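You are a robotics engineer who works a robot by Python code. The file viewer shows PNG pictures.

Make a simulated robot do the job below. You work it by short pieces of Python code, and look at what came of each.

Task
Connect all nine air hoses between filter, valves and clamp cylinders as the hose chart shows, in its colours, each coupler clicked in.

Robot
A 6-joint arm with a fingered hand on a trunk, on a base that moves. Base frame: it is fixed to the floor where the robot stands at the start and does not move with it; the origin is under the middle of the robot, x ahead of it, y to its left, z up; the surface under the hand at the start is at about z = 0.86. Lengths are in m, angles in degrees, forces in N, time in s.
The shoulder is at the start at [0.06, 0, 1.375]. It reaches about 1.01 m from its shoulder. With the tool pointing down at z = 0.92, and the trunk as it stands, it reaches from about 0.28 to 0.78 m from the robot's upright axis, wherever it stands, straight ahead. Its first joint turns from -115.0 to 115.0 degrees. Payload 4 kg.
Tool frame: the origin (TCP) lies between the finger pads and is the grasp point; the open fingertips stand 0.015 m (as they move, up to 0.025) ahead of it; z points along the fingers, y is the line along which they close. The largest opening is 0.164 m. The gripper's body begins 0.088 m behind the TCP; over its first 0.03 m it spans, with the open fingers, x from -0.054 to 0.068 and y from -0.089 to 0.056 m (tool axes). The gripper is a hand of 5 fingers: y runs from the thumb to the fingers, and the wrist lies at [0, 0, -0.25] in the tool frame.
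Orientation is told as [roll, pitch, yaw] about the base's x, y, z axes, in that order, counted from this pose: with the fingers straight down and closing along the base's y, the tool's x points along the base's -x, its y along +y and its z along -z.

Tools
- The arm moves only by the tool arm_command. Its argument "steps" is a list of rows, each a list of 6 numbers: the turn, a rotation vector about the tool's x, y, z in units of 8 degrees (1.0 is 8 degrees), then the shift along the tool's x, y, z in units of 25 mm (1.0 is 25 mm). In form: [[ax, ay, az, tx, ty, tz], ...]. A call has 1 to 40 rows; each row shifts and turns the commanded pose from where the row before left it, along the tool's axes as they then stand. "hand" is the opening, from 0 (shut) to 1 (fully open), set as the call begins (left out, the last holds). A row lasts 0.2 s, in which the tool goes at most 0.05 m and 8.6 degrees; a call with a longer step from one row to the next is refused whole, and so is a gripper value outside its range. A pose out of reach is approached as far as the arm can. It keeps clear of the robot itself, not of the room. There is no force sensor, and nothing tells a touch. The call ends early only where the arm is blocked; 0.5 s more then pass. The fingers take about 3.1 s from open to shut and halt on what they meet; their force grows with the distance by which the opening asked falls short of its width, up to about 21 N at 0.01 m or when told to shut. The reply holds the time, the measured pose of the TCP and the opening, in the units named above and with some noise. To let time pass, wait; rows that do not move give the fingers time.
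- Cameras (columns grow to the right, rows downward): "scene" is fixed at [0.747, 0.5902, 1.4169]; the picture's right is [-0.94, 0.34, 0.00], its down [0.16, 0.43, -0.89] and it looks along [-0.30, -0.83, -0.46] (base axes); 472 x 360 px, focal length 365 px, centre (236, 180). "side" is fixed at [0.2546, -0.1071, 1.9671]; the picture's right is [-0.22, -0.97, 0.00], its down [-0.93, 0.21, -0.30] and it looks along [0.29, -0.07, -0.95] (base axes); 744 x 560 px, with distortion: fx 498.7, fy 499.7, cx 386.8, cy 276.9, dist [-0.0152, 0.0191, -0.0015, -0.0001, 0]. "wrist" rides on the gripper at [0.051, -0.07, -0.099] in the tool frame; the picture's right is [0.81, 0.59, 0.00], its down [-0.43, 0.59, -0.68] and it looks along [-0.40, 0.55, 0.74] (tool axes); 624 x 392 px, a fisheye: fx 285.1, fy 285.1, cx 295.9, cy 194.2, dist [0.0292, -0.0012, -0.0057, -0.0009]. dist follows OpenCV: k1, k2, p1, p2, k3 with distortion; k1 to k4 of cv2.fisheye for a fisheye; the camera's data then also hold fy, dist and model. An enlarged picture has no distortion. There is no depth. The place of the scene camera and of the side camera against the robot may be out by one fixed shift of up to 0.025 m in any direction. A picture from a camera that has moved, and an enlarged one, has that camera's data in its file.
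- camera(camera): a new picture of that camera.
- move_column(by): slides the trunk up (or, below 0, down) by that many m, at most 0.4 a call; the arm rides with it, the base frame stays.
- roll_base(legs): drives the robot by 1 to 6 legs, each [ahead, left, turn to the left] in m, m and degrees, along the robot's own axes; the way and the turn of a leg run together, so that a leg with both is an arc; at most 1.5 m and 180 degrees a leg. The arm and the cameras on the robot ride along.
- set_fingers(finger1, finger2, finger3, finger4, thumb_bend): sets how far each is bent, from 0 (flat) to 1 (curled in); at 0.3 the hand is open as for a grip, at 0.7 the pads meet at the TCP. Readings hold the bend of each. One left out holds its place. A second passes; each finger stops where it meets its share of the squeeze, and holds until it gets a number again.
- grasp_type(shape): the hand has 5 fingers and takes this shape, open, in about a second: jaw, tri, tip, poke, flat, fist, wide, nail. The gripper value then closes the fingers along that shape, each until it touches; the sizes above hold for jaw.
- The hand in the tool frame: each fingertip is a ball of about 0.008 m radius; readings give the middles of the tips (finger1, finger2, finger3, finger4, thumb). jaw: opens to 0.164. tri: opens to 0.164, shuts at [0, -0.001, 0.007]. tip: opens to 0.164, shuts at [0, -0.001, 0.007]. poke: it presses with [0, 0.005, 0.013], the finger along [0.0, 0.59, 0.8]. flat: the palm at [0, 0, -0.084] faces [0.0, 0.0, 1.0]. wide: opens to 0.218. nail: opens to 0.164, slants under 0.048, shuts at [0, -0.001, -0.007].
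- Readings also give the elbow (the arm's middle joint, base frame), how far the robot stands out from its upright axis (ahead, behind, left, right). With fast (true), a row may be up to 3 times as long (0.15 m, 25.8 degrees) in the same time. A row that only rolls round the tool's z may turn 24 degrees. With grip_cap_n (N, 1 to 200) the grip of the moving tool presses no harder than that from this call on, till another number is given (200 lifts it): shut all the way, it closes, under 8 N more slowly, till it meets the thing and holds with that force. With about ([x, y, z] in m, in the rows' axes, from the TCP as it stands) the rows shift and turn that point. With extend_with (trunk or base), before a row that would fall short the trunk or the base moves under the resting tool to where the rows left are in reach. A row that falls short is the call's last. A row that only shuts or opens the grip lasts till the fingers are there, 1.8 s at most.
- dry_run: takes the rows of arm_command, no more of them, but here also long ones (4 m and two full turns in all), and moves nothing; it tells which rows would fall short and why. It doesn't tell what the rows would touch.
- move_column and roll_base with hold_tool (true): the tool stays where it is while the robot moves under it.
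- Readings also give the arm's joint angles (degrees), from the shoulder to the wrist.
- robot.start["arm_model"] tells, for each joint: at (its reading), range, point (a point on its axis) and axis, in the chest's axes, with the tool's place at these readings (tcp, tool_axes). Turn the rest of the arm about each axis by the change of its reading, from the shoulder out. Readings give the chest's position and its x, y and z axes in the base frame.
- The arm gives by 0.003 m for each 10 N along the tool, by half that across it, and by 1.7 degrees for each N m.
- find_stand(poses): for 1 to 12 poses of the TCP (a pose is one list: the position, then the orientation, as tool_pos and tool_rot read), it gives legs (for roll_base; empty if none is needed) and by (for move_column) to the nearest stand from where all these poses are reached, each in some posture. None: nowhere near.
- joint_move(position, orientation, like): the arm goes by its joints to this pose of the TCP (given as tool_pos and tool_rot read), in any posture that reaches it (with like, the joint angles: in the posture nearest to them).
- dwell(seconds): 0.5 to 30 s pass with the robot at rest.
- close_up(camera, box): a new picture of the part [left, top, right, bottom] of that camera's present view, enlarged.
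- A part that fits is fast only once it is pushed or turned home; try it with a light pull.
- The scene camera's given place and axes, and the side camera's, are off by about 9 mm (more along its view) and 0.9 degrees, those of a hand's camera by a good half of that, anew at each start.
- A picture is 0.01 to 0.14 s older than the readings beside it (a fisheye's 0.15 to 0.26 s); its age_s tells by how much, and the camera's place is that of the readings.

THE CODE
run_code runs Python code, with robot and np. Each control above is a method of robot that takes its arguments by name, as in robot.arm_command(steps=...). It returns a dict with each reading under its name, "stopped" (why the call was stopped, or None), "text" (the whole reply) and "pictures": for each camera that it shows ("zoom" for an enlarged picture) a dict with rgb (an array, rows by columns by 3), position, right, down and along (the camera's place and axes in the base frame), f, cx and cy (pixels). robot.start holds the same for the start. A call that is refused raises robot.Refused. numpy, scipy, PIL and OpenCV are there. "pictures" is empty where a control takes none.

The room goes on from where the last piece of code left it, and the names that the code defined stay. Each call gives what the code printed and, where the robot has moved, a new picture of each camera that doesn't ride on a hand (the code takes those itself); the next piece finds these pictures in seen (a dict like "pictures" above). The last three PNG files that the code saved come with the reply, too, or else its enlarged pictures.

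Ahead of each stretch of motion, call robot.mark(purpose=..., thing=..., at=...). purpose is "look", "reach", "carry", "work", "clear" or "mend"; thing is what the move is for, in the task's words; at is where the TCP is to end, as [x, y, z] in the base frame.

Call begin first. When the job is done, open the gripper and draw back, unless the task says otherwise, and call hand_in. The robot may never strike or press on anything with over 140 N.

Request:
begin()

```text
The code runs in /workdir/runs/start0.
clock: 0.0
tool_pos: [0.2552, -0.4045, 1.2328]
tool_rot: [0.0, 0.0, -0.1]
gripper_width: 0.1641
shape: jaw
bend: [0.3, 0.3, 0.3, 0.3, 0.3]
fingertips: [[0.0839, -0.0289, 0.0076], [0.053, 0.073, 0.0068], [-0.053, 0.0732, 0.0076], [-0.084, -0.0277, 0.0067], [0.0006, -0.0904, 0.007]]
joint angles: [64.1, 12.1, 0.0, 117.5, 0.0, 50.4, -154.1]
elbow: [0.1096, -0.1018, 1.7105]
trunk travel left (down, up): [-0.903, 0.087]
robot x, y, heading: [-0.0003, 0.0017, 0.0]
stands out: [0.353, 0.308, 0.308, 0.503]
chest position: [0.0005, -0.0006, 1.374]
chest axes: [[1.0, 0.0, -0.0003], [0.0, 1.0, 0.0005], [0.0003, -0.0005, 1.0]]
at 0 s; pictures: scene, side
```

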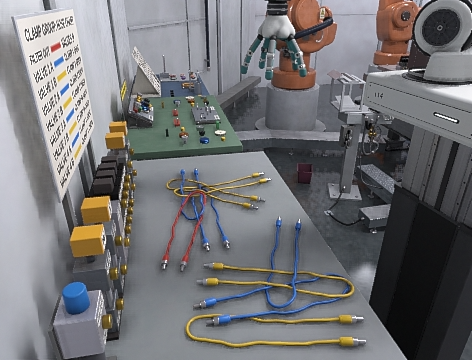

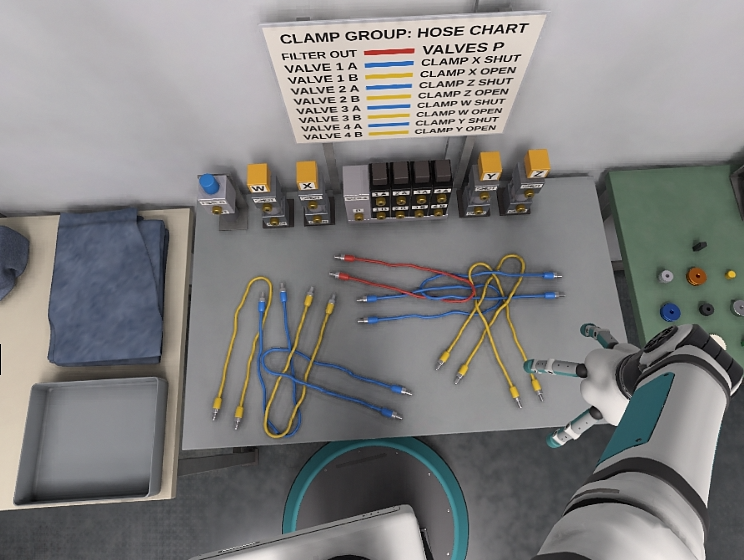

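```python
import json, pprint
from PIL import Image
print({k:(v if k!='pictures' else list(v.keys())) for k,v in robot.start.items()})
for k,v in robot.start['pictures'].items():
    print(k,{a:b for a,b in v.items() if a!='rgb'})
r=robot.close_up(camera='side',box=[250,0,560,150]); Image.fromarray(r['pictures']['zoom']['rgb']).save('a.png')
print(r['text']); print({a:b for a,b in r['pictures']['zoom'].items() if a!='rgb'}, r['pictures']['zoom']['rgb'].shape)
r=robot.close_up(camera='side',box=[185,140,345,240]); Image.fromarray(r['pictures']['zoom']['rgb']).save('b.png')
r=robot.close_up(camera='side',box=[335,135,565,240]); Image.fromarray(r['pictures']['zoom']['rgb']).save('c.png')
```

```text
{'stopped': None, 'text': 'clock: 0.0\ntool_pos: [0.2552, -0.4045, 1.2328]\ntool_rot: [0.0, 0.0, -0.1]\ngripper_width: 0.1641\nshape: jaw\nbend: [0.3, 0.3, 0.3, 0.3, 0.3]\nfingertips: [[0.0839, -0.0289, 0.0076], [0.053, 0.073, 0.0068], [-0.053, 0.0732, 0.0076], [-0.084, -0.0277, 0.0067], [0.0006, -0.0904, 0.007]]\njoint angles: [64.1, 12.1, 0.0, 117.5, 0.0, 50.4, -154.1]\nelbow: [0.1096, -0.1018, 1.7105]\ntrunk travel left (down, up): [-0.903, 0.087]\nrobot x, y, heading: [-0.0003, 0.0017, 0.0]\nstands out: [0.353, 0.308, 0.308, 0.503]\nchest position: [0.0005, -0.0006, 1.374]\nchest axes: [[1.0, 0.0, -0.0003], [0.0, 1.0, 0.0005], [0.0003, -0.0005, 1.0]]', 'clock': 0.0, 'tool_pos': [0.2552, -0.4045, 1.2328], 'tool_rot': [0.0, 0.0, -0.1], 'gripper_width': 0.1641, 'shape': 'jaw', 'bend': [0.3, 0.3, 0.3, 0.3, 0.3], 'fingertips': [[0.0839, -0.0289, 0.0076], [0.053, 0.073, 0.0068], [-0.053, 0.0732, 0.0076], [-0.084, -0.0277, 0.0067], [0.0006, -0.0904, 0.007]], 'joint angles': [64.1, 12.1, 0.0, 117.5, 0.0, 50.4, -154.1], 'elbow': [0.1096, -0.1018, 1.7105], 'trunk travel left (down, up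)': [-0.903, 0.087], 'robot x, y, heading': [-0.0003, 0.0017, 0.0], 'stands out': [0.353, 0.308, 0.308, 0.503], 'chest position': [0.0005, -0.0006, 1.374], 'chest axes': [[1.0, 0.0, -0.0003], [0.0, 1.0, 0.0005], [0.0003, -0.0005, 1.0]], 'pictures': ['scene', 'wrist', 'side'], 'arm_model': {'at': [64.06, 12.1, 0.0, 117.53, -0.01, 50.36, -154.06], 'range': [[-112.0, 112.0], [-18.0, 155.0], [0.0, 0.0], [2.0, 147.0], [-164.0, 164.0], [-81.0, 81.0], [-172.0, 172.0]], 'point': [[0.0596, 0.0006, -0.0997], [0.0596, 0.0007, 0.0003], [0.0693, -0.0192, 0.1038], [0.1085, -0.0999, 0.3372], [0.163, -0.2119, 0.2847], [0.2556, -0.4023, 0.1095], [0.2556, -0.4024, 0.0395]], 'axis': [[0.0003, -0.0005, -1.0], [0.8992, 0.4375, 0.0001], [0.0, 0.0, 0.0], [0.8992, 0.4375, 0.0001], [0.3371, -0.6928, -0.6375], [0.8992, 0.4375, 0.0], [0.0002, -0.0006, -1.0]], 'slides': [False, False, False, False, False, False, False], 'tcp': [0.2557, -0.4025, -0.1405], 'tool_axes': [[-1.0, -0.0001, -0.0002], [-0.0001, 1.0, -0.0006], [0.0002, -0.0006, -1.0]]}}
scene {'position': array([0.747 , 0.5902, 1.4169]), 'right': array([-0.9397,  0.3419,  0.    ]), 'down': array([ 0.1571,  0.4317, -0.8882]), 'along': array([-0.3037, -0.8347, -0.4594]), 'f': 364.8, 'cx': 236.0, 'cy': 180.0, 'age_s': 0.077}
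wrist {'position': array([ 0.2039, -0.474 ,  1.3323]), 'right': array([-8.093e-01,  5.873e-01, -1.000e-04]), 'down': array([0.4321, 0.5957, 0.6772]), 'along': array([ 0.3977,  0.548 , -0.7358]), 'f': 285.1, 'cx': 295.9, 'cy': 194.2, 'fy': 285.1, 'dist': array([ 0.0292, -0.0012, -0.0057, -0.0009]), 'model': 'fisheye', 'age_s': 0.172}
side {'position': array([ 0.2546, -0.1071,  1.9671]), 'right': array([-0.2241, -0.9746,  0.    ]), 'down': array([-0.9293,  0.2137, -0.3011]), 'along': array([ 0.2934, -0.0675, -0.9536]), 'f': 498.7, 'cx': 386.8, 'cy': 276.9, 'fy': 499.7, 'dist': array([-0.0152,  0.0191, -0.0015, -0.0001,  0.    ]), 'model': 'radial', 'age_s': 0.078}
2.40 times; it has an f, cx and cy of its own
{'position': array([ 0.2546, -0.1071,  1.9671]), 'right': array([-0.2241, -0.9746,  0.    ]), 'down': array([-0.9293,  0.2137, -0.3011]), 'along': array([ 0.2934, -0.0675, -0.9536]), 'f': 1195.0, 'cx': 328.0, 'cy': 704.7, 'age_s': 0.078} (564, 744, 3)
at 0 s; pictures: a.png, b.png, c.png
```

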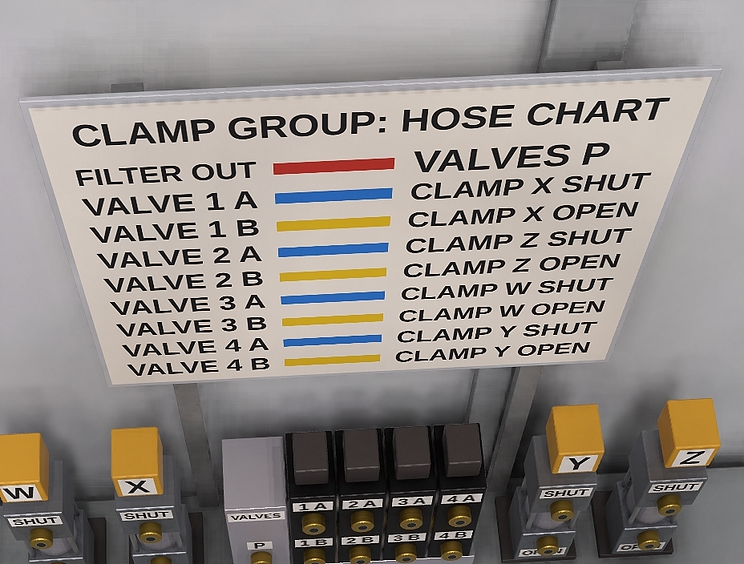

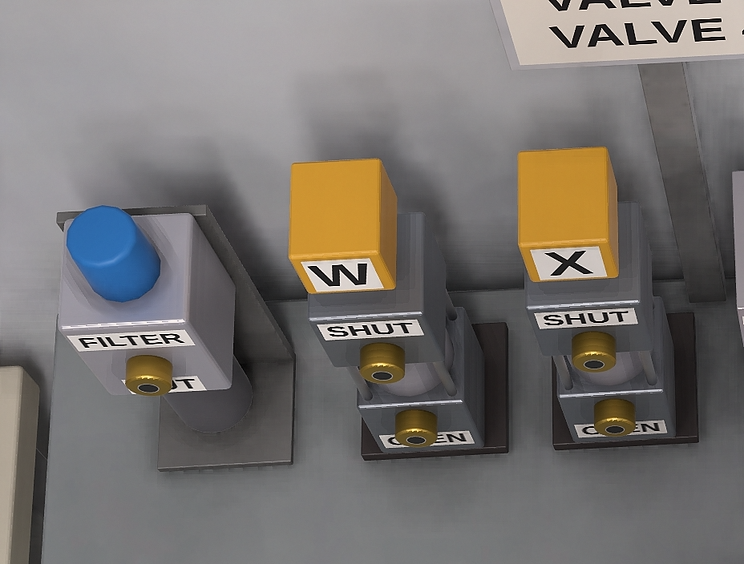

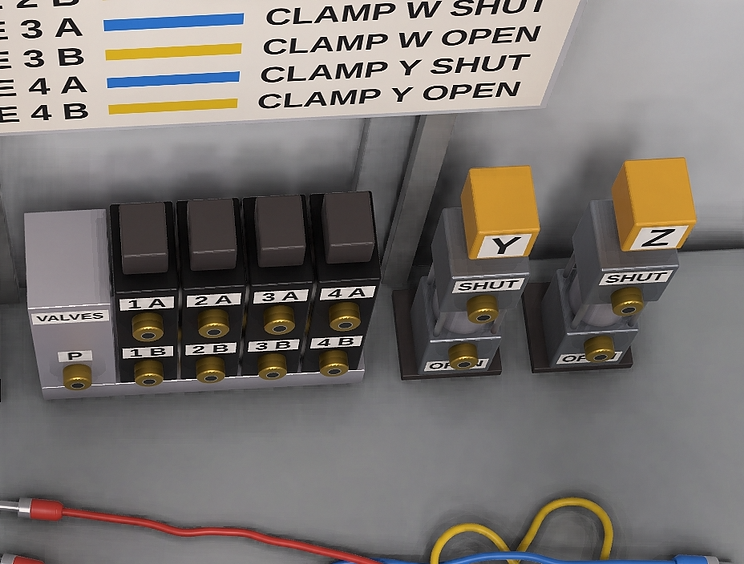

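```python
r=robot.close_up(camera='side',box=[195,260,425,450]); Image.fromarray(r['pictures']['zoom']['rgb']).save('a.png')
r=robot.close_up(camera='side',box=[320,235,580,420]); Image.fromarray(r['pictures']['zoom']['rgb']).save('b.png')
r=robot.camera(camera='wrist'); Image.fromarray(r['pictures']['wrist']['rgb']).resize((1248,784),Image.LANCZOS).save('c.png')
```

```text
at 0 s; pictures: a.png, b.png, c.png
```

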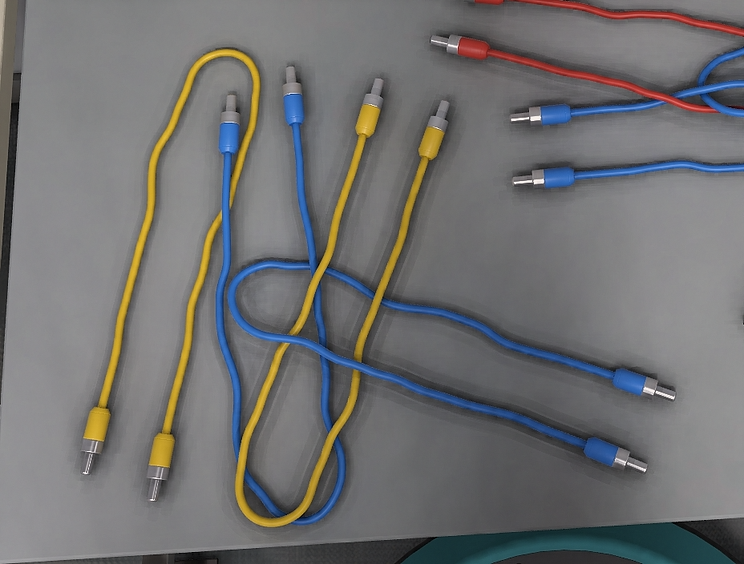

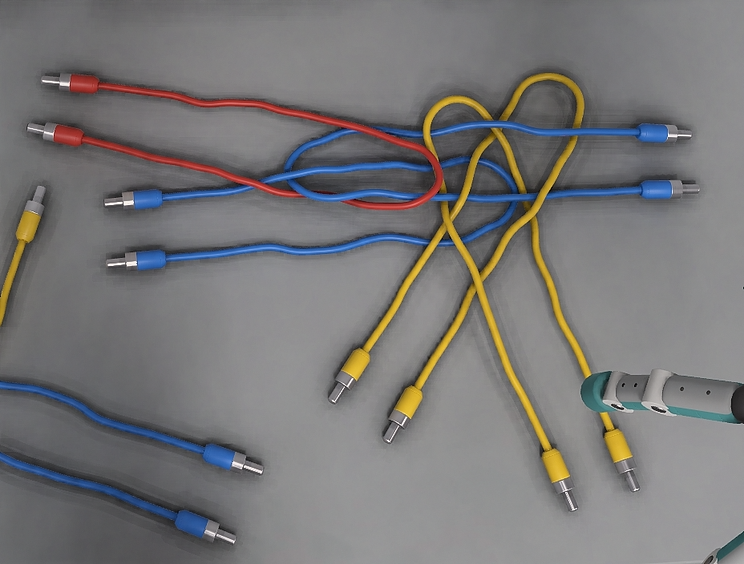

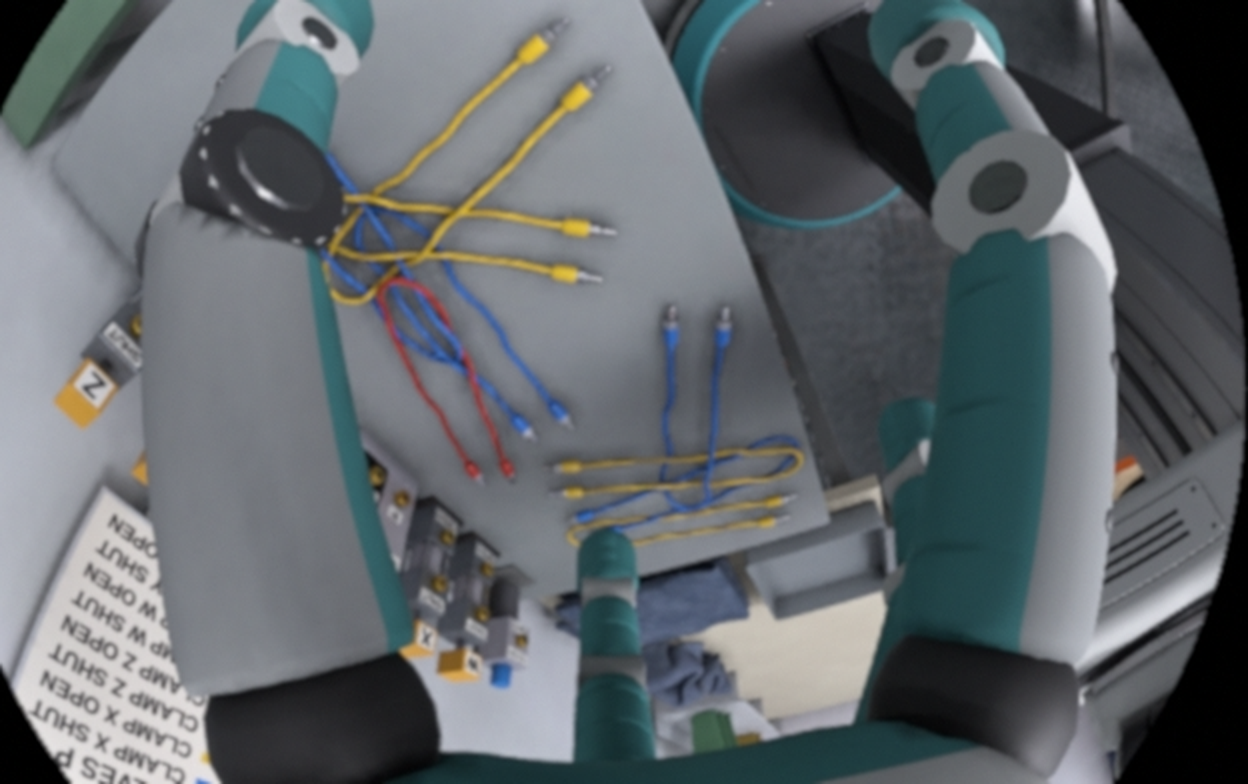

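```python
r=robot.close_up(camera='scene',box=[40,220,200,360]); Image.fromarray(r['pictures']['zoom']['rgb']).save('a.png'); print(r['pictures']['zoom']['rgb'].shape)
r=robot.close_up(camera='scene',box=[70,110,190,230]); Image.fromarray(r['pictures']['zoom']['rgb']).save('b.png')
r=robot.close_up(camera='scene',box=[180,250,260,340]); Image.fromarray(r['pictures']['zoom']['rgb']).save('c.png')
```

```text
(360, 472, 3)
at 0 s; pictures: a.png, b.png, c.png
```

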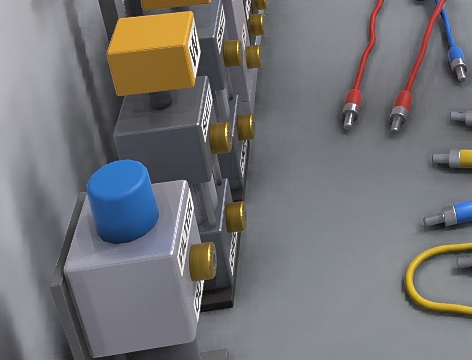

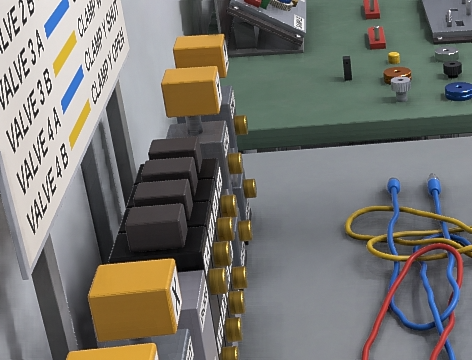

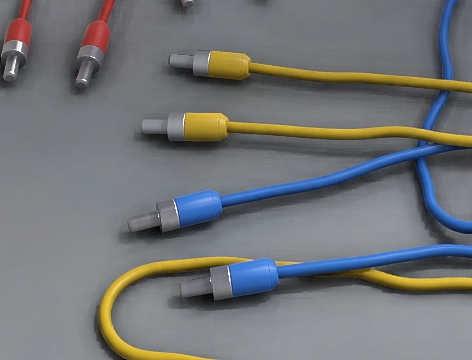

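```python
import time, cv2
from scipy.spatial.transform import Rotation as Rot
from scipy.optimize import least_squares
from PIL import ImageDraw
np.set_printoptions(precision=4, suppress=True, linewidth=160)
def camR(p): return np.array([p['right'],p['down'],p['along']],float)
def pix2cam(p,uv):
    uv=np.atleast_2d(np.array(uv,float)); fy=p.get('fy',p['f'])
    K=np.array([[p['f'],0,p['cx']],[0,fy,p['cy']],[0,0,1.]])
    if p.get('model')=='fisheye':
        x=(uv[:,0]-p['cx'])/p['f']; y=(uv[:,1]-p['cy'])/fy; td=np.hypot(x,y); t=td.copy(); k=p['dist']
        for _ in range(20): t=td/(1+k[0]*t**2+k[1]*t**4+k[2]*t**6+k[3]*t**8)
        s=np.sin(t)/np.maximum(td,1e-9); return np.c_[x*s,y*s,np.cos(t)]
    if p.get('model')=='radial': n=cv2.undistortPoints(uv[:,None,:],K,np.array(p['dist'],float))[:,0]
    else: n=(uv-[p['cx'],p['cy']])/[p['f'],fy]
    d=np.c_[n,np.ones(len(n))]; return d/np.linalg.norm(d,axis=1)[:,None]
def cam2pix(p,c):
    c=np.atleast_2d(c); fy=p.get('fy',p['f'])
    if p.get('model')=='fisheye':
        r=np.hypot(c[:,0],c[:,1]); t=np.arctan2(r,c[:,2]); k=p['dist']; td=t*(1+k[0]*t**2+k[1]*t**4+k[2]*t**6+k[3]*t**8)
        n=c[:,:2]*(td/np.maximum(r,1e-9))[:,None]
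    else:
        n=c[:,:2]/c[:,2:3]
        if p.get('model')=='radial':
            k1,k2,p1,p2,k3=p['dist']; x,y=n.T; r2=x*x+y*y; g=1+k1*r2+k2*r2**2+k3*r2**3
            n=np.c_[x*g+2*p1*x*y+p2*(r2+2*x*x), y*g+p1*(r2+2*y*y)+2*p2*x*y]
    return n*[p['f'],fy]+[p['cx'],p['cy']]
def ray(p,uv): return np.array(p['position'],float), pix2cam(p,uv)@camR(p)
def proj(p,X): return cam2pix(p,(np.atleast_2d(X)-p['position'])@camR(p).T)
def onz(p,uv,z):
    o,d=ray(p,uv); return o+d*((z-o[2])/d[:,2])[:,None]
def tri(rays):
    A=np.zeros((3,3));b=np.zeros(3)
    for o,d in rays:
        d=np.ravel(d); M=np.eye(3)-np.outer(d,d); A+=M;b+=M@o
    X=np.linalg.solve(A,b); return X,[float(np.linalg.norm(np.cross(X-o,np.ravel(d)))) for o,d in rays]
def zoom(cam,box):
    return robot.close_up(camera=cam,box=[float(b) for b in box])['pictures']['zoom']
def save(p,name,s=1):
    im=Image.fromarray(p['rgb'] if isinstance(p,dict) else p)
    if s!=1: im=im.resize((int(im.width*s),int(im.height*s)),Image.LANCZOS)
    im.save(name)
S0=robot.start['pictures']
z1=zoom('scene',[215,0,335,95]); save(z1,'a.png',2)
z2=zoom('side',[510,300,690,460]); save(z2,'b.png')
z3=zoom('wrist',[220,200,380,300]); save(z3,'c.png'); print({a:b for a,b in z3.items() if a!='rgb'},z3['rgb'].shape)
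print(onz(S0['side'],[[183,449],[195,230],[594,177],[625,330],[560,426]],0.86))
print(onz(S0['scene'],[[263,152],[135,161],[396,345]],0.86))
```

```text
{'position': array([ 0.2039, -0.474 ,  1.3323]), 'right': array([-0.8093,  0.5873, -0.0001]), 'down': array([0.4321, 0.5957, 0.6772]), 'along': array([ 0.3977,  0.548 , -0.7358]), 'f': 1037.7, 'cx': 295.1, 'cy': 94.4, 'age_s': 0.172} (624, 624, 3)
[[ 0.3212  0.318   0.86  ]
 [ 0.8131  0.2373  0.86  ]
 [ 0.7329 -0.7465  0.86  ]
 [ 0.3519 -0.6816  0.86  ]
 [ 0.1876 -0.471   0.86  ]]
[[ 0.1985 -0.6091  0.86  ]
 [ 0.6773 -0.6929  0.86  ]
 [ 0.33    0.2736  0.86  ]]
at 0 s; pictures: a.png, b.png, c.png
```

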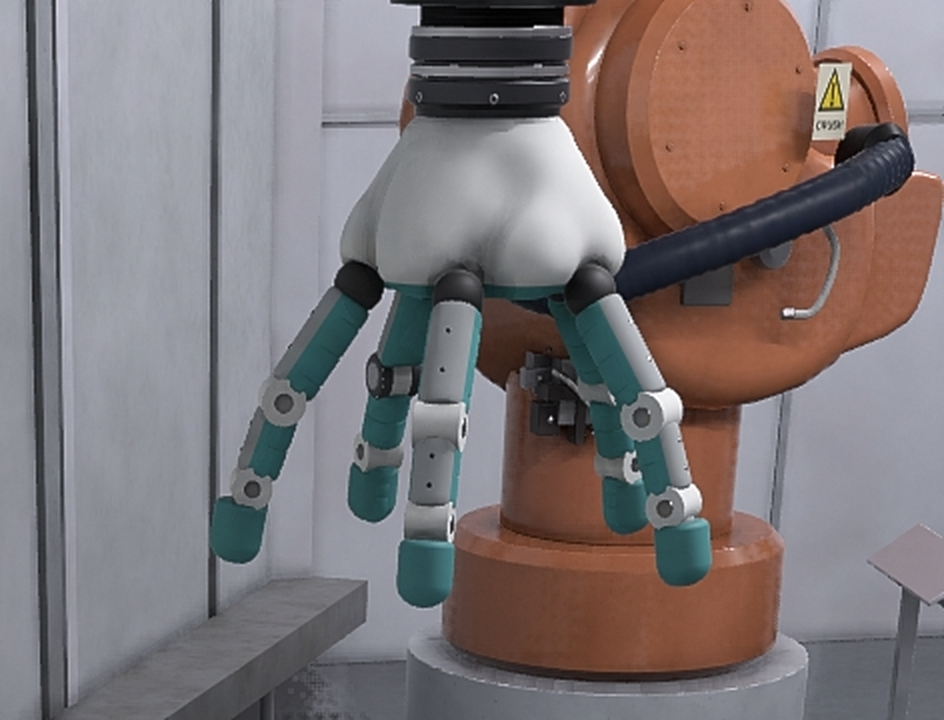

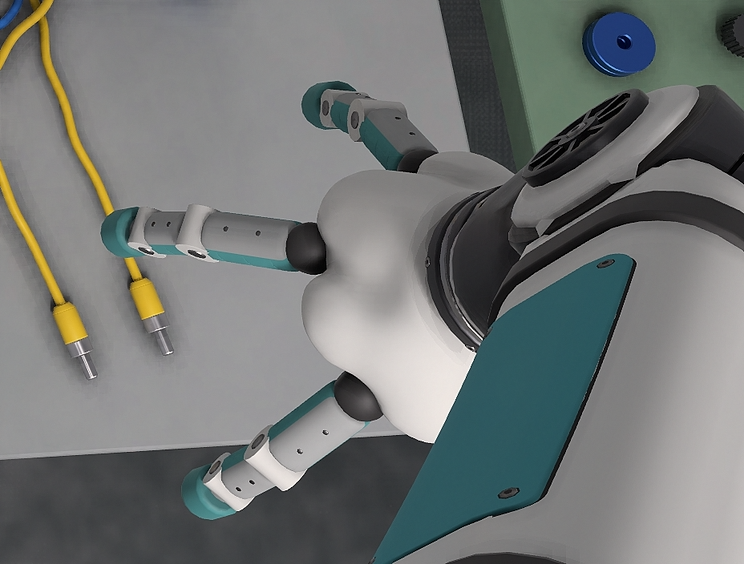

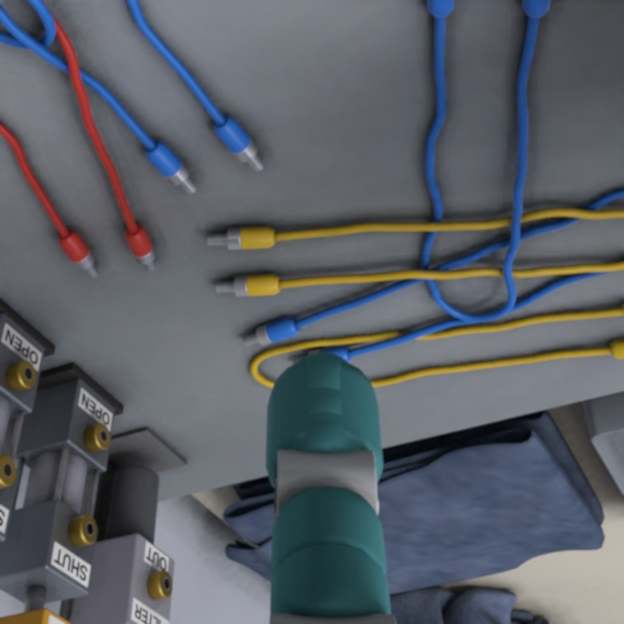

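```python
BASE={k:{a:b for a,b in v.items() if a!='rgb'} for k,v in S0.items()}
SIZE={'scene':(472,360),'side':(744,560),'wrist':(624,392)}
def mosaic(cam,box,mag=4.0):
    W,H=SIZE[cam]; b=BASE[cam]; F=b['f']*mag
    tw,th=(W/mag*0.92,H/mag*0.92) if cam!='wrist' else (W/mag*0.8,W/mag*0.8)
    nx=int(np.ceil((box[2]-box[0])/tw)); ny=int(np.ceil((box[3]-box[1])/th))
    xs=np.linspace(box[0],box[2],nx+1); ys=np.linspace(box[1],box[3],ny+1)
    c=pix2cam(b,[[x,y] for x in np.linspace(box[0],box[2],5) for y in np.linspace(box[1],box[3],5)]); n=c[:,:2]/c[:,2:]*F
    lo=n.min(0); hi=n.max(0); out=np.zeros((int(hi[1]-lo[1]),int(hi[0]-lo[0]),3),np.uint8)
    for i in range(nx):
        for j in range(ny):
            z=zoom(cam,[max(0,xs[i]-2),max(0,ys[j]-2),min(W,xs[i+1]+2),min(H,ys[j+1]+2)])
            s=F/z['f']; M=np.array([[s,0,-s*z['cx']-lo[0]],[0,s,-s*z['cy']-lo[1]]])
            w=cv2.warpAffine(z['rgb'],M,out.shape[1::-1],flags=cv2.INTER_LINEAR)
            m=cv2.warpAffine(np.ones(z['rgb'].shape[:2],np.float32),M,out.shape[1::-1])>0.999
            out[m]=w[m]
    return dict(rgb=out,position=z['position'],right=z['right'],down=z['down'],along=z['along'],f=F,cx=-lo[0],cy=-lo[1])
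t=time.time()
MS=mosaic('side',[180,135,640,455],5); print(time.time()-t, MS['rgb'].shape)
MC=mosaic('scene',[45,110,400,360],5); print(time.time()-t, MC['rgb'].shape)
MW=mosaic('wrist',[150,0,430,360],3); print(time.time()-t, MW['rgb'].shape)
def colmask(rgb,c):
    h=cv2.cvtColor(rgb,cv2.COLOR_RGB2HSV).astype(int); H,S,V=h[...,0],h[...,1],h[...,2]
    if c=='r': return ((H<8)|(H>172))&(S>110)&(V>50)
    if c=='b': return (H>100)&(H<116)&(S>130)&(V>60)
    if c=='y': return (H>17)&(H<34)&(S>120)&(V>50)
    if c=='t': return (H>80)&(H<98)&(S>90)&(V>25)
def blobs(p,c,k):
    m=colmask(p['rgb'],c).astype(np.uint8)
    m=cv2.morphologyEx(m,cv2.MORPH_CLOSE,np.ones((3,3),np.uint8))
    m=cv2.morphologyEx(m,cv2.MORPH_OPEN,cv2.getStructuringElement(cv2.MORPH_ELLIPSE,(k,k)))
    n,l,st,ce=cv2.connectedComponentsWithStats(m); return [(ce[i],st[i,4]) for i in range(1,n)]
def annotate(p,pts,name,s=1,col=(255,0,255)):
    im=Image.fromarray(p['rgb']); im=im.resize((int(im.width*s),int(im.height*s)),Image.LANCZOS); d=ImageDraw.Draw(im)
    for k,(u,v) in pts.items():
        u=(u+.5)*s-.5; v=(v+.5)*s-.5
        d.line([u-4,v,u+4,v],fill=col); d.line([u,v-4,u,v+4],fill=col); d.text((u+6,v+4),str(k),fill=(255,255,255))
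    im.save(name)
BL={}
for nm,p,k,f,s in (('side',MS,21,'a.png',.6),('scene',MC,17,'b.png',.7),('wrist',MW,13,'c.png',.8)):
    BL[nm]={f'{c}{i}':b[0] for c in 'rby' for i,b in enumerate(blobs(p,c,k))}
    annotate(p,BL[nm],f,s)
```

```text
28.577736139297485 (1602, 2309, 3)
44.12571859359741 (1250, 1775, 3)
56.09183192253113 (1372, 1084, 3)
at 0 s; pictures: a.png, b.png, c.png
```

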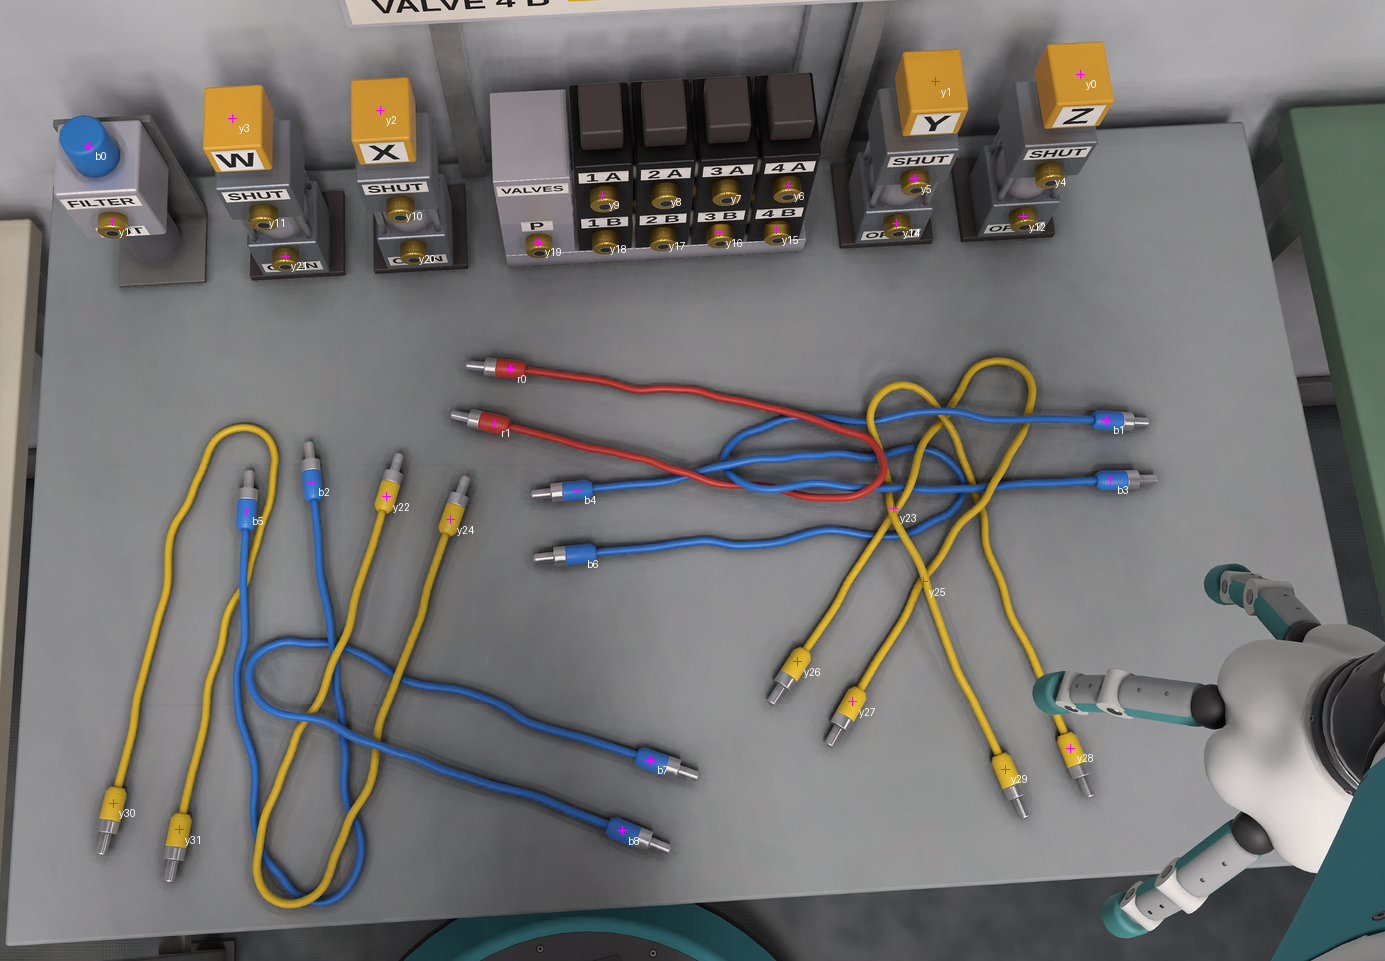

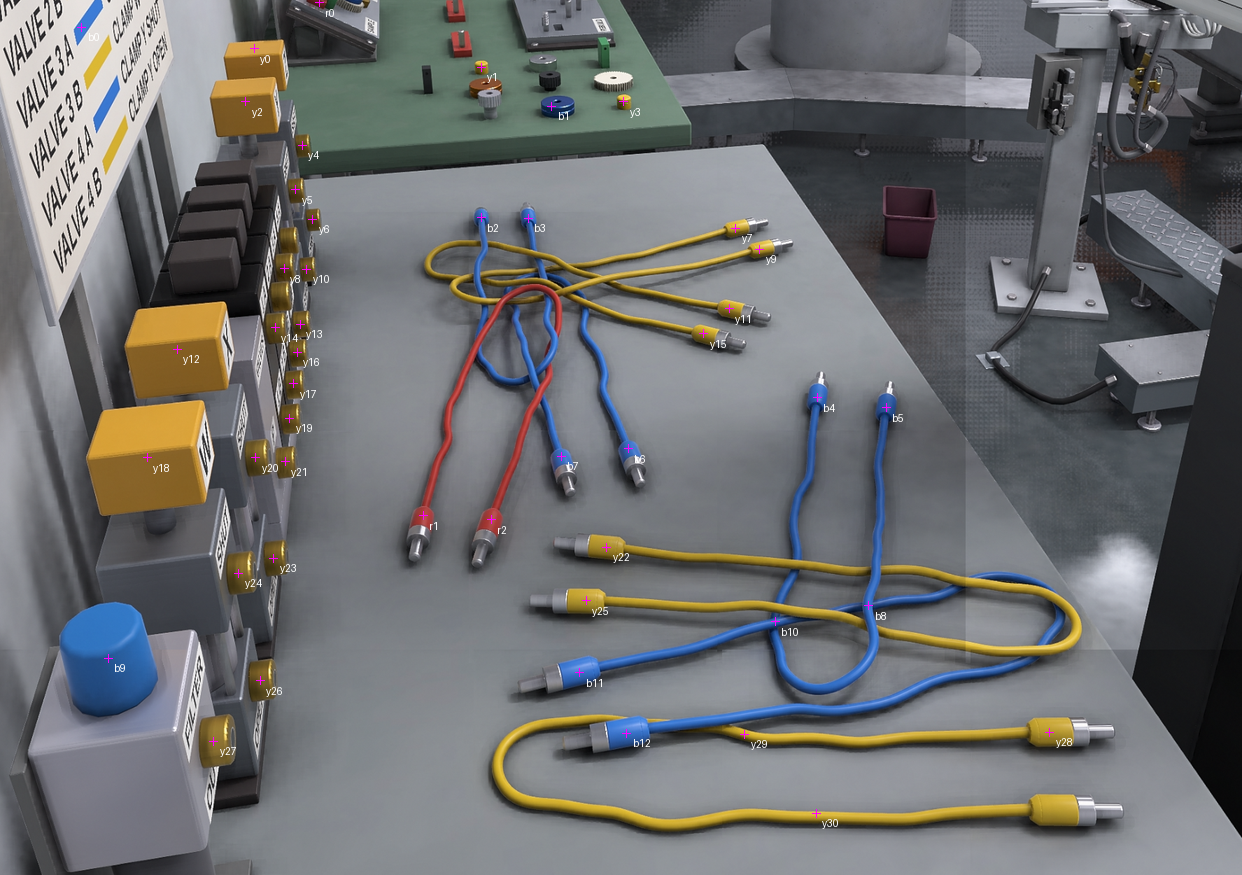

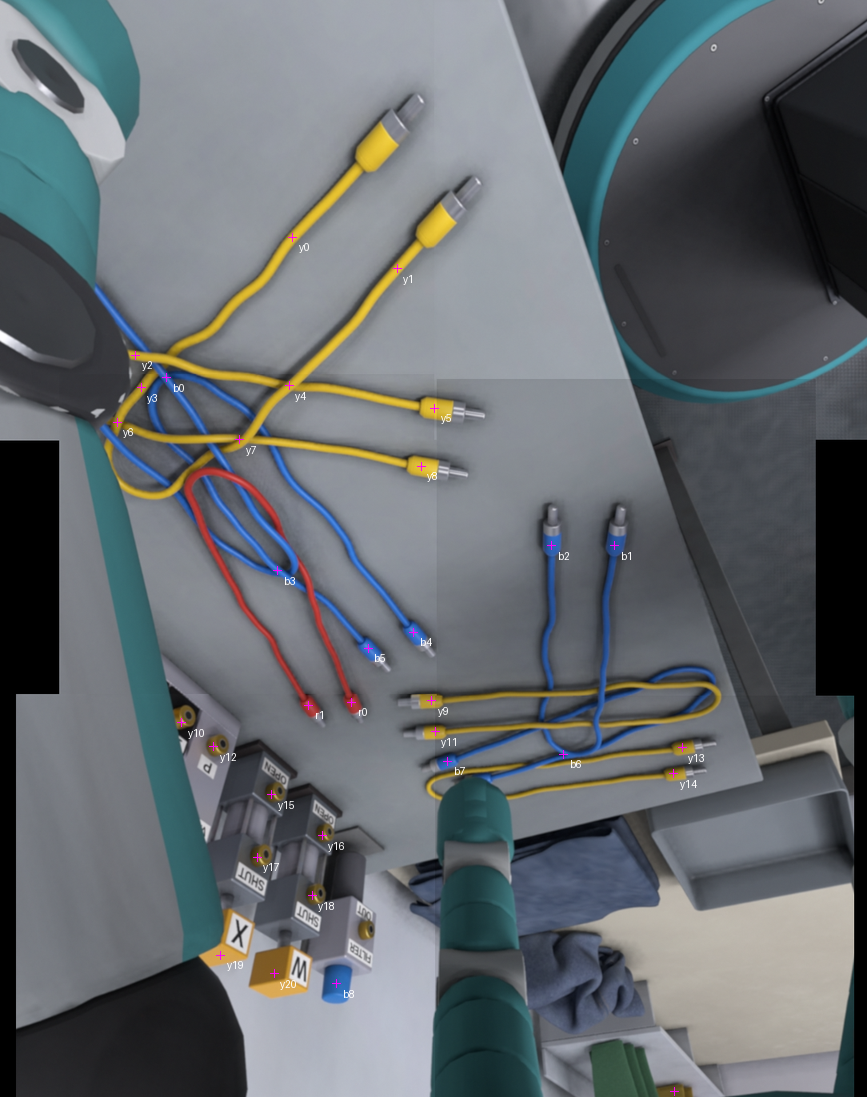

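```python
R0=np.diag([-1.,1,-1])
def rpy2R(r): return Rot.from_euler('xyz',r,degrees=True).as_matrix()@R0
def R2rpy(R): return Rot.from_matrix(R@R0.T).as_euler('xyz',degrees=True)
st=robot.start; P0=np.array(st['tool_pos']); Rt0=rpy2R(st['tool_rot'])
tipsW=np.array(st['fingertips'])@Rt0.T+P0
print(proj(z1,tipsW)*2); print(proj(z2,tipsW)); print(proj(z3,tipsW)); print(proj(MW,tipsW)*.8)
print({k:np.round(v*.6) for k,v in BL['side'].items() if k[0]=='y'})
zz=zoom('wrist',[150,0,260,60]); save(zz,'a.png'); print(proj(zz,tipsW))
zz2=zoom('wrist',[400,0,520,60]); save(zz2,'b.png'); print(proj(zz2,tipsW))
zz3=zoom('side',[325,245,365,290]); save(zz3,'c.png'); print(zz3['f'])
```

```text
[[649.3951 468.2538]
 [708.4529 515.3523]
 [447.522  536.5549]
 [263.7516 491.7939]
 [398.5971 454.518 ]]
[[456.6896 492.6286]
 [191.6932 473.1933]
 [110.6991 216.2557]
 [313.5572  92.9887]
 [523.7401 254.1445]]
[[ 888.0079 -639.7584]
 [ 861.676   176.2031]
 [ 291.1826  395.2596]
 [-274.7547  170.4149]
 [-338.9759 -653.7477]]
[[846.8664 122.7534]
 [829.5036 660.7832]
 [453.331  805.225 ]
 [ 80.1625 656.9665]
 [ 37.8162 113.5291]]
{'y0': array([1080.,   74.]), 'y1': array([935.,  82.]), 'y2': array([380., 111.]), 'y3': array([233., 118.]), 'y4': array([1049.,  172.]), 'y5': array([915., 179.]), 'y6': array([788., 186.]), 'y7': array([726., 189.]), 'y8': array([665., 192.]), 'y9': array([603., 196.]), 'y10': array([400., 206.]), 'y11': array([263., 214.]), 'y12': array([1024.,  217.]), 'y13': array([113., 222.]), 'y14': array([897., 223.]), 'y15': array([776., 230.]), 'y16': array([720., 233.]), 'y17': array([663., 236.]), 'y18': array([604., 239.]), 'y19': array([539., 242.]), 'y20': array([414., 249.]), 'y21': array([285., 256.]), 'y22': array([387., 497.]), 'y23': array([894., 508.]), 'y24':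 array([451., 520.]), 'y25': array([923., 582.]), 'y26': array([798., 662.]), 'y27': array([853., 702.]), 'y28': array([1071.,  749.]), 'y29': array([1005.,  770.]), 'y30': array([114., 803.]), 'y31': array([179., 830.])}
[[1455.9708  300.0718]
 [1426.1143 1225.2528]
 [ 779.2582 1473.6308]
 [ 137.5682 1218.6898]
 [  64.7507  284.21  ]]
[[ 123.196   378.9779]
 [ 103.7661  981.0611]
 [-317.1906 1142.6989]
 [-734.7854  976.79  ]
 [-782.1731  368.6554]]
6261.5
at 0 s; pictures: a.png, b.png, c.png
```

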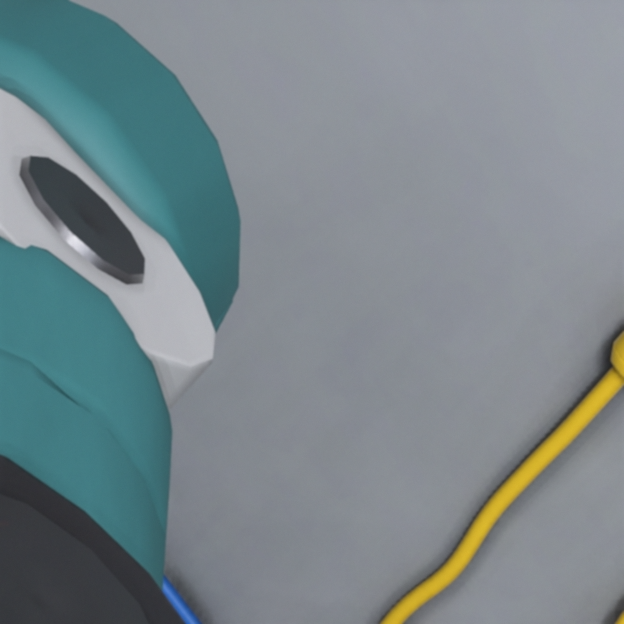

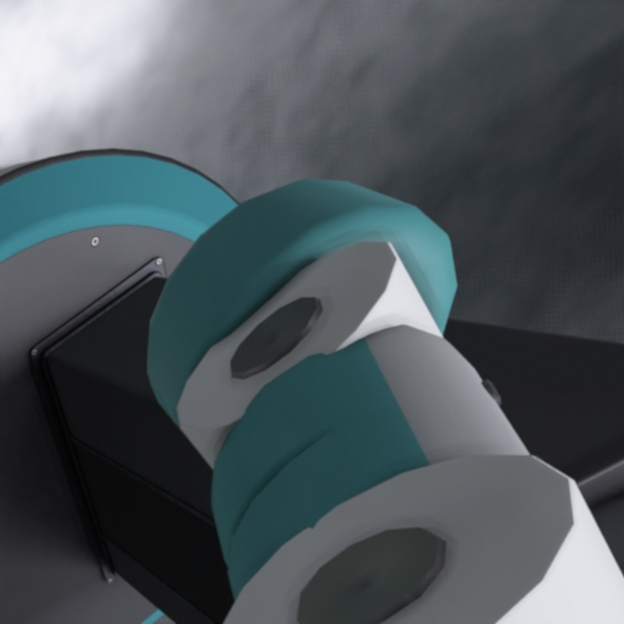

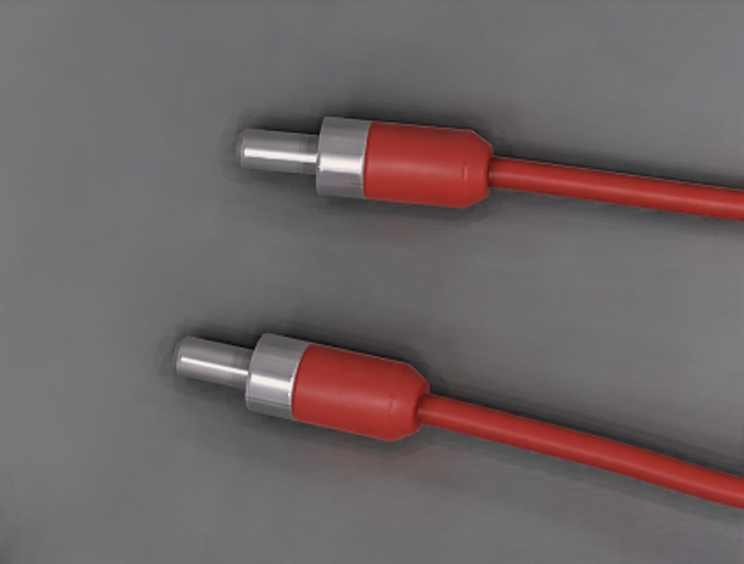

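```python
def g(cam,k,s): return BL[cam][k] if isinstance(k,str) else np.array(k)/s
F={ 'r0':('r0','r1','r1'),'r1':('r1','r2','r0'),'b4':('b4','b7','b5'),'b6':('b6','b6','b4'),'b1':('b1','b2',None),'b3':('b3','b3',None),
'y26':('y26','y15','y8'),'y27':('y27','y11','y5'),'y29':('y29','y9',(435,226)),'y28':('y28','y7',(377,149)),'b7':('b7','b4','b2'),'b8':('b8','b5','b1'),
'y24':('y24','y22','y9'),'y22':('y22','y25','y11'),'b2':('b2','b11','b7'),'b5':('b5','b12',None),'y31':('y31','y28','y13'),'y30':('y30',(1055,810),'y14'),
'F':((113,224),'y27',(367,930)),'WS':((263,217),'y24',(316,893)),'WO':((285,259),'y26',(325,833)),'XS':((400,209),'y20',(262,856)),'XO':((414,252),'y23',(276,793)),
'P':((539,245),'y21',(218,745)),'1B':((604,242),'y19',(184,717)),'2B':((663,239),'y17',None),'3B':((720,236),'y16',None),'4B':((776,233),'y13',None),
'1A':((603,199),'y14',None),'2A':((665,195),(282,295),None),'3A':((726,192),'y8',None),'4A':((788,189),(288,240),None),
'YS':((915,182),'y5',None),'YO':((897,226),'y10',None),'ZS':((1049,175),'y4',None),'ZO':((1024,220),'y6',None),'knob':('b0','b9','b8'),
'cornerNL':((7,943),None,(762,780)),'cornerFR':((1243,123),None,None)}
F.pop('cornerFR')
cams=['side','scene','wrist']; MM=[MS,MC,MW]; SS=[.6,.7,.8]
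OBS=[] # (cam index, name, direction in cam axes, sigma rad)
for n,ks in F.items():
    for ci,k in enumerate(ks):
        if k is not None: OBS.append((ci,n,pix2cam(MM[ci],g(cams[ci],k,SS[ci]))[0],[.0007,.001,.002][ci]))
FIX=[(1,tipsW[2],pix2cam(z1,np.array([424,583])/2)[0],.001),(1,tipsW[3],pix2cam(z1,np.array([237,539])/2)[0],.001),(1,tipsW[1],pix2cam(z1,np.array([684,561])/2)[0],.001),
     (1,tipsW[4],pix2cam(z1,np.array([371,499])/2)[0],.001),(1,tipsW[0],pix2cam(z1,np.array([627,511])/2)[0],.001),
     (0,tipsW[1],pix2cam(z2,[204,495])[0],.002),(0,tipsW[2],pix2cam(z2,[122,233])[0],.002),(0,tipsW[3],pix2cam(z2,[323,106])[0],.002)]
names=list(F); X0=np.array([tri([(np.array(MM[ci]['position']),d@camR(MM[ci])) for ci,n,d,s in OBS if n==m])[0] for m in names])
def ortho(R): u,s,v=np.linalg.svd(R); return u@v
def campose(x,ci): return np.array(MM[ci]['position'])+x[ci*6:ci*6+3], ortho(camR(MM[ci]))@Rot.from_rotvec(x[ci*6+3:ci*6+6]).as_matrix().T
def res(x):
    X=x[19:].reshape(-1,3); r=[]; C=[campose(x,c) for c in range(3)]
    for ci,n,d,s in OBS:
        v=C[ci][1]@(X[names.index(n)]-C[ci][0]); r+=list((v/np.linalg.norm(v)-d)/s)
    for ci,P,d,s in FIX:
        v=C[ci][1]@(P-C[ci][0]); r+=list((v/np.linalg.norm(v)-d)/s)
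    for ci,(sp,sr) in enumerate([(.015,.012),(.015,.012),(.004,.007)]): r+=list(x[ci*6:ci*6+3]/sp)+list(x[ci*6+3:ci*6+6]/sr)
    r.append((x[18]-.86)/.005)
    for i,n in enumerate(names[:18]): r.append((X[i,2]-x[18]-.0073)/.001)
    r.append((X[names.index('cornerNL'),2]-x[18])/.002)
    return np.array(r)
sol=least_squares(res,np.r_[np.zeros(18),.86,X0.ravel()],loss='soft_l1')
x=sol.x; print(x[:18].reshape(3,6), x[18], np.sqrt(np.mean(sol.fun**2)))
PT={n:x[19:].reshape(-1,3)[i] for i,n in enumerate(names)}
for n in names: print(n,PT[n])
CAL={cams[c]:campose(x,c) for c in range(2)}
cov=np.linalg.inv(sol.jac.T@sol.jac); print(np.sqrt(np.diag(cov))[:19], np.sqrt(np.diag(cov))[19+3*23:19+3*24])
```

```text
[[ 0.0084  0.0023 -0.0028 -0.0013  0.0011 -0.0003]
 [ 0.0046 -0.0115  0.0074 -0.0036  0.0088 -0.0152]
 [ 0.0081  0.0003 -0.0038  0.0016  0.002   0.0028]] 0.8672927142726404 0.4556377871134969
r0 [ 0.6601 -0.1101  0.8752]
r1 [ 0.6191 -0.0891  0.8761]
b4 [ 0.5545 -0.1396  0.8752]
b6 [ 0.5062 -0.1314  0.8753]
b1 [ 0.5172 -0.5451  0.875 ]
b3 [ 0.472  -0.5331  0.8743]
y26 [ 0.3926 -0.267   0.8741]
y27 [ 0.3558 -0.2985  0.8741]
y29 [ 0.2851 -0.3915  0.8744]
y28 [ 0.2885 -0.4414  0.8743]
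b7 [ 0.3483 -0.1465  0.8751]
b8 [ 0.3056 -0.1159  0.8754]
y24 [ 0.5537 -0.0411  0.8739]
y22 [0.5817 0.0024 0.8743]
b2 [0.6039 0.0558 0.874 ]
b5 [0.5929 0.1072 0.8744]
y31 [0.3762 0.1876 0.8743]
y30 [0.4043 0.2305 0.8744]
F [0.7912 0.1462 0.9865]
WS [0.7731 0.0407 0.9861]
WO [0.7727 0.0407 0.9132]
XS [ 0.7569 -0.0557  0.9865]
XO [ 0.7563 -0.0559  0.9131]
P [ 0.7403 -0.1505  0.9133]
1B [ 0.7318 -0.1998  0.9135]
2B [ 0.7243 -0.2444  0.9129]
3B [ 0.7169 -0.2876  0.9129]
4B [ 0.7099 -0.3302  0.9126]
1A [ 0.7323 -0.1998  0.9865]
2A [ 0.7242 -0.2437  0.9874]
3A [ 0.7182 -0.2876  0.9849]
4A [ 0.7103 -0.3317  0.986 ]
YS [ 0.6947 -0.4224  0.9865]
YO [ 0.6945 -0.4224  0.9125]
ZS [ 0.6784 -0.5185  0.9865]
ZO [ 0.6775 -0.5192  0.9126]
knob [0.8238 0.141  1.0406]
cornerNL [0.3281 0.3163 0.8669]
[0.0039 0.0043 0.005  0.0045 0.0043 0.0047 0.0059 0.0067 0.0026 0.002  0.0033 0.0047 0.002  0.0021 0.0027 0.0035 0.0039 0.0047 0.0026] [0.0036 0.0031 0.0028]
at 0 s; pictures: none, as the robot has not moved
```

```python
LOG=[]
def show(r):
    print({k:r[k] for k in ('clock','tool_pos','tool_rot','gripper_width','bend','stopped') if k in r}); print('tips',r.get('fingertips'))
robot.mark(purpose='look',thing='pinch shape for the hose couplers',at=list(P0))
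r=robot.set_fingers(finger1=0.58,finger2=1.0,finger3=1.0,finger4=0.58,thumb_bend=0.45); show(r); print(r['text'])
r=robot.dwell(seconds=1.0); show(r); LAST=r
za=zoom('scene',[235,15,315,90]); save(za,'a.png',2)
zb=zoom('side',[530,320,660,440]); save(zb,'b.png')
w=robot.camera(camera='wrist')['pictures']['wrist']; save(w,'c.png',2)
```

```text
{'clock': 2.0, 'tool_pos': [0.2549, -0.4021, 1.2331], 'tool_rot': [0.0, 0.0, -0.1], 'gripper_width': 0.0441, 'bend': [0.56, 0.66, 0.66, 0.56, 0.45], 'stopped': None}
tips [[0.0343, -0.0111, 0.0069], [0.0107, 0.0157, 0.0043], [-0.0106, 0.0152, 0.0038], [-0.0354, -0.0115, 0.0069], [0.0008, -0.0594, 0.0061]]
clock: 2.0
tool_pos: [0.2549, -0.4021, 1.2331]
tool_rot: [0.0, 0.0, -0.1]
gripper_width: 0.0441
shape: fingers
bend: [0.56, 0.66, 0.66, 0.56, 0.45]
fingertips: [[0.0343, -0.0111, 0.0069], [0.0107, 0.0157, 0.0043], [-0.0106, 0.0152, 0.0038], [-0.0354, -0.0115, 0.0069], [0.0008, -0.0594, 0.0061]]
joint angles: [64.0, 12.0, 0.0, 117.6, 0.0, 50.4, -154.0]
elbow: [0.1073, -0.1015, 1.7091]
trunk travel left (down, up): [-0.903, 0.087]
robot x, y, heading: [-0.0003, 0.0017, 0.0]
stands out: [0.33, 0.308, 0.308, 0.499]
chest position: [0.0005, -0.0005, 1.374]
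chest axes: [[1.0, 0.0, -0.0003], [0.0, 1.0, 0.0004], [0.0003, -0.0004, 1.0]]
{'clock': 3.0, 'tool_pos': [0.2544, -0.4025, 1.2334], 'tool_rot': [0.0, 0.0, -0.1], 'gripper_width': 0.0436, 'bend': [0.57, 0.78, 0.78, 0.57, 0.45], 'stopped': None}
tips [[0.0324, -0.011, 0.0067], [0.0052, -0.0028, -0.0098], [-0.0057, -0.0031, -0.008], [-0.0331, -0.011, 0.0068], [0.0008, -0.0594, 0.0061]]
at 3 s; pictures: scene, side, a.png, b.png, c.png
```

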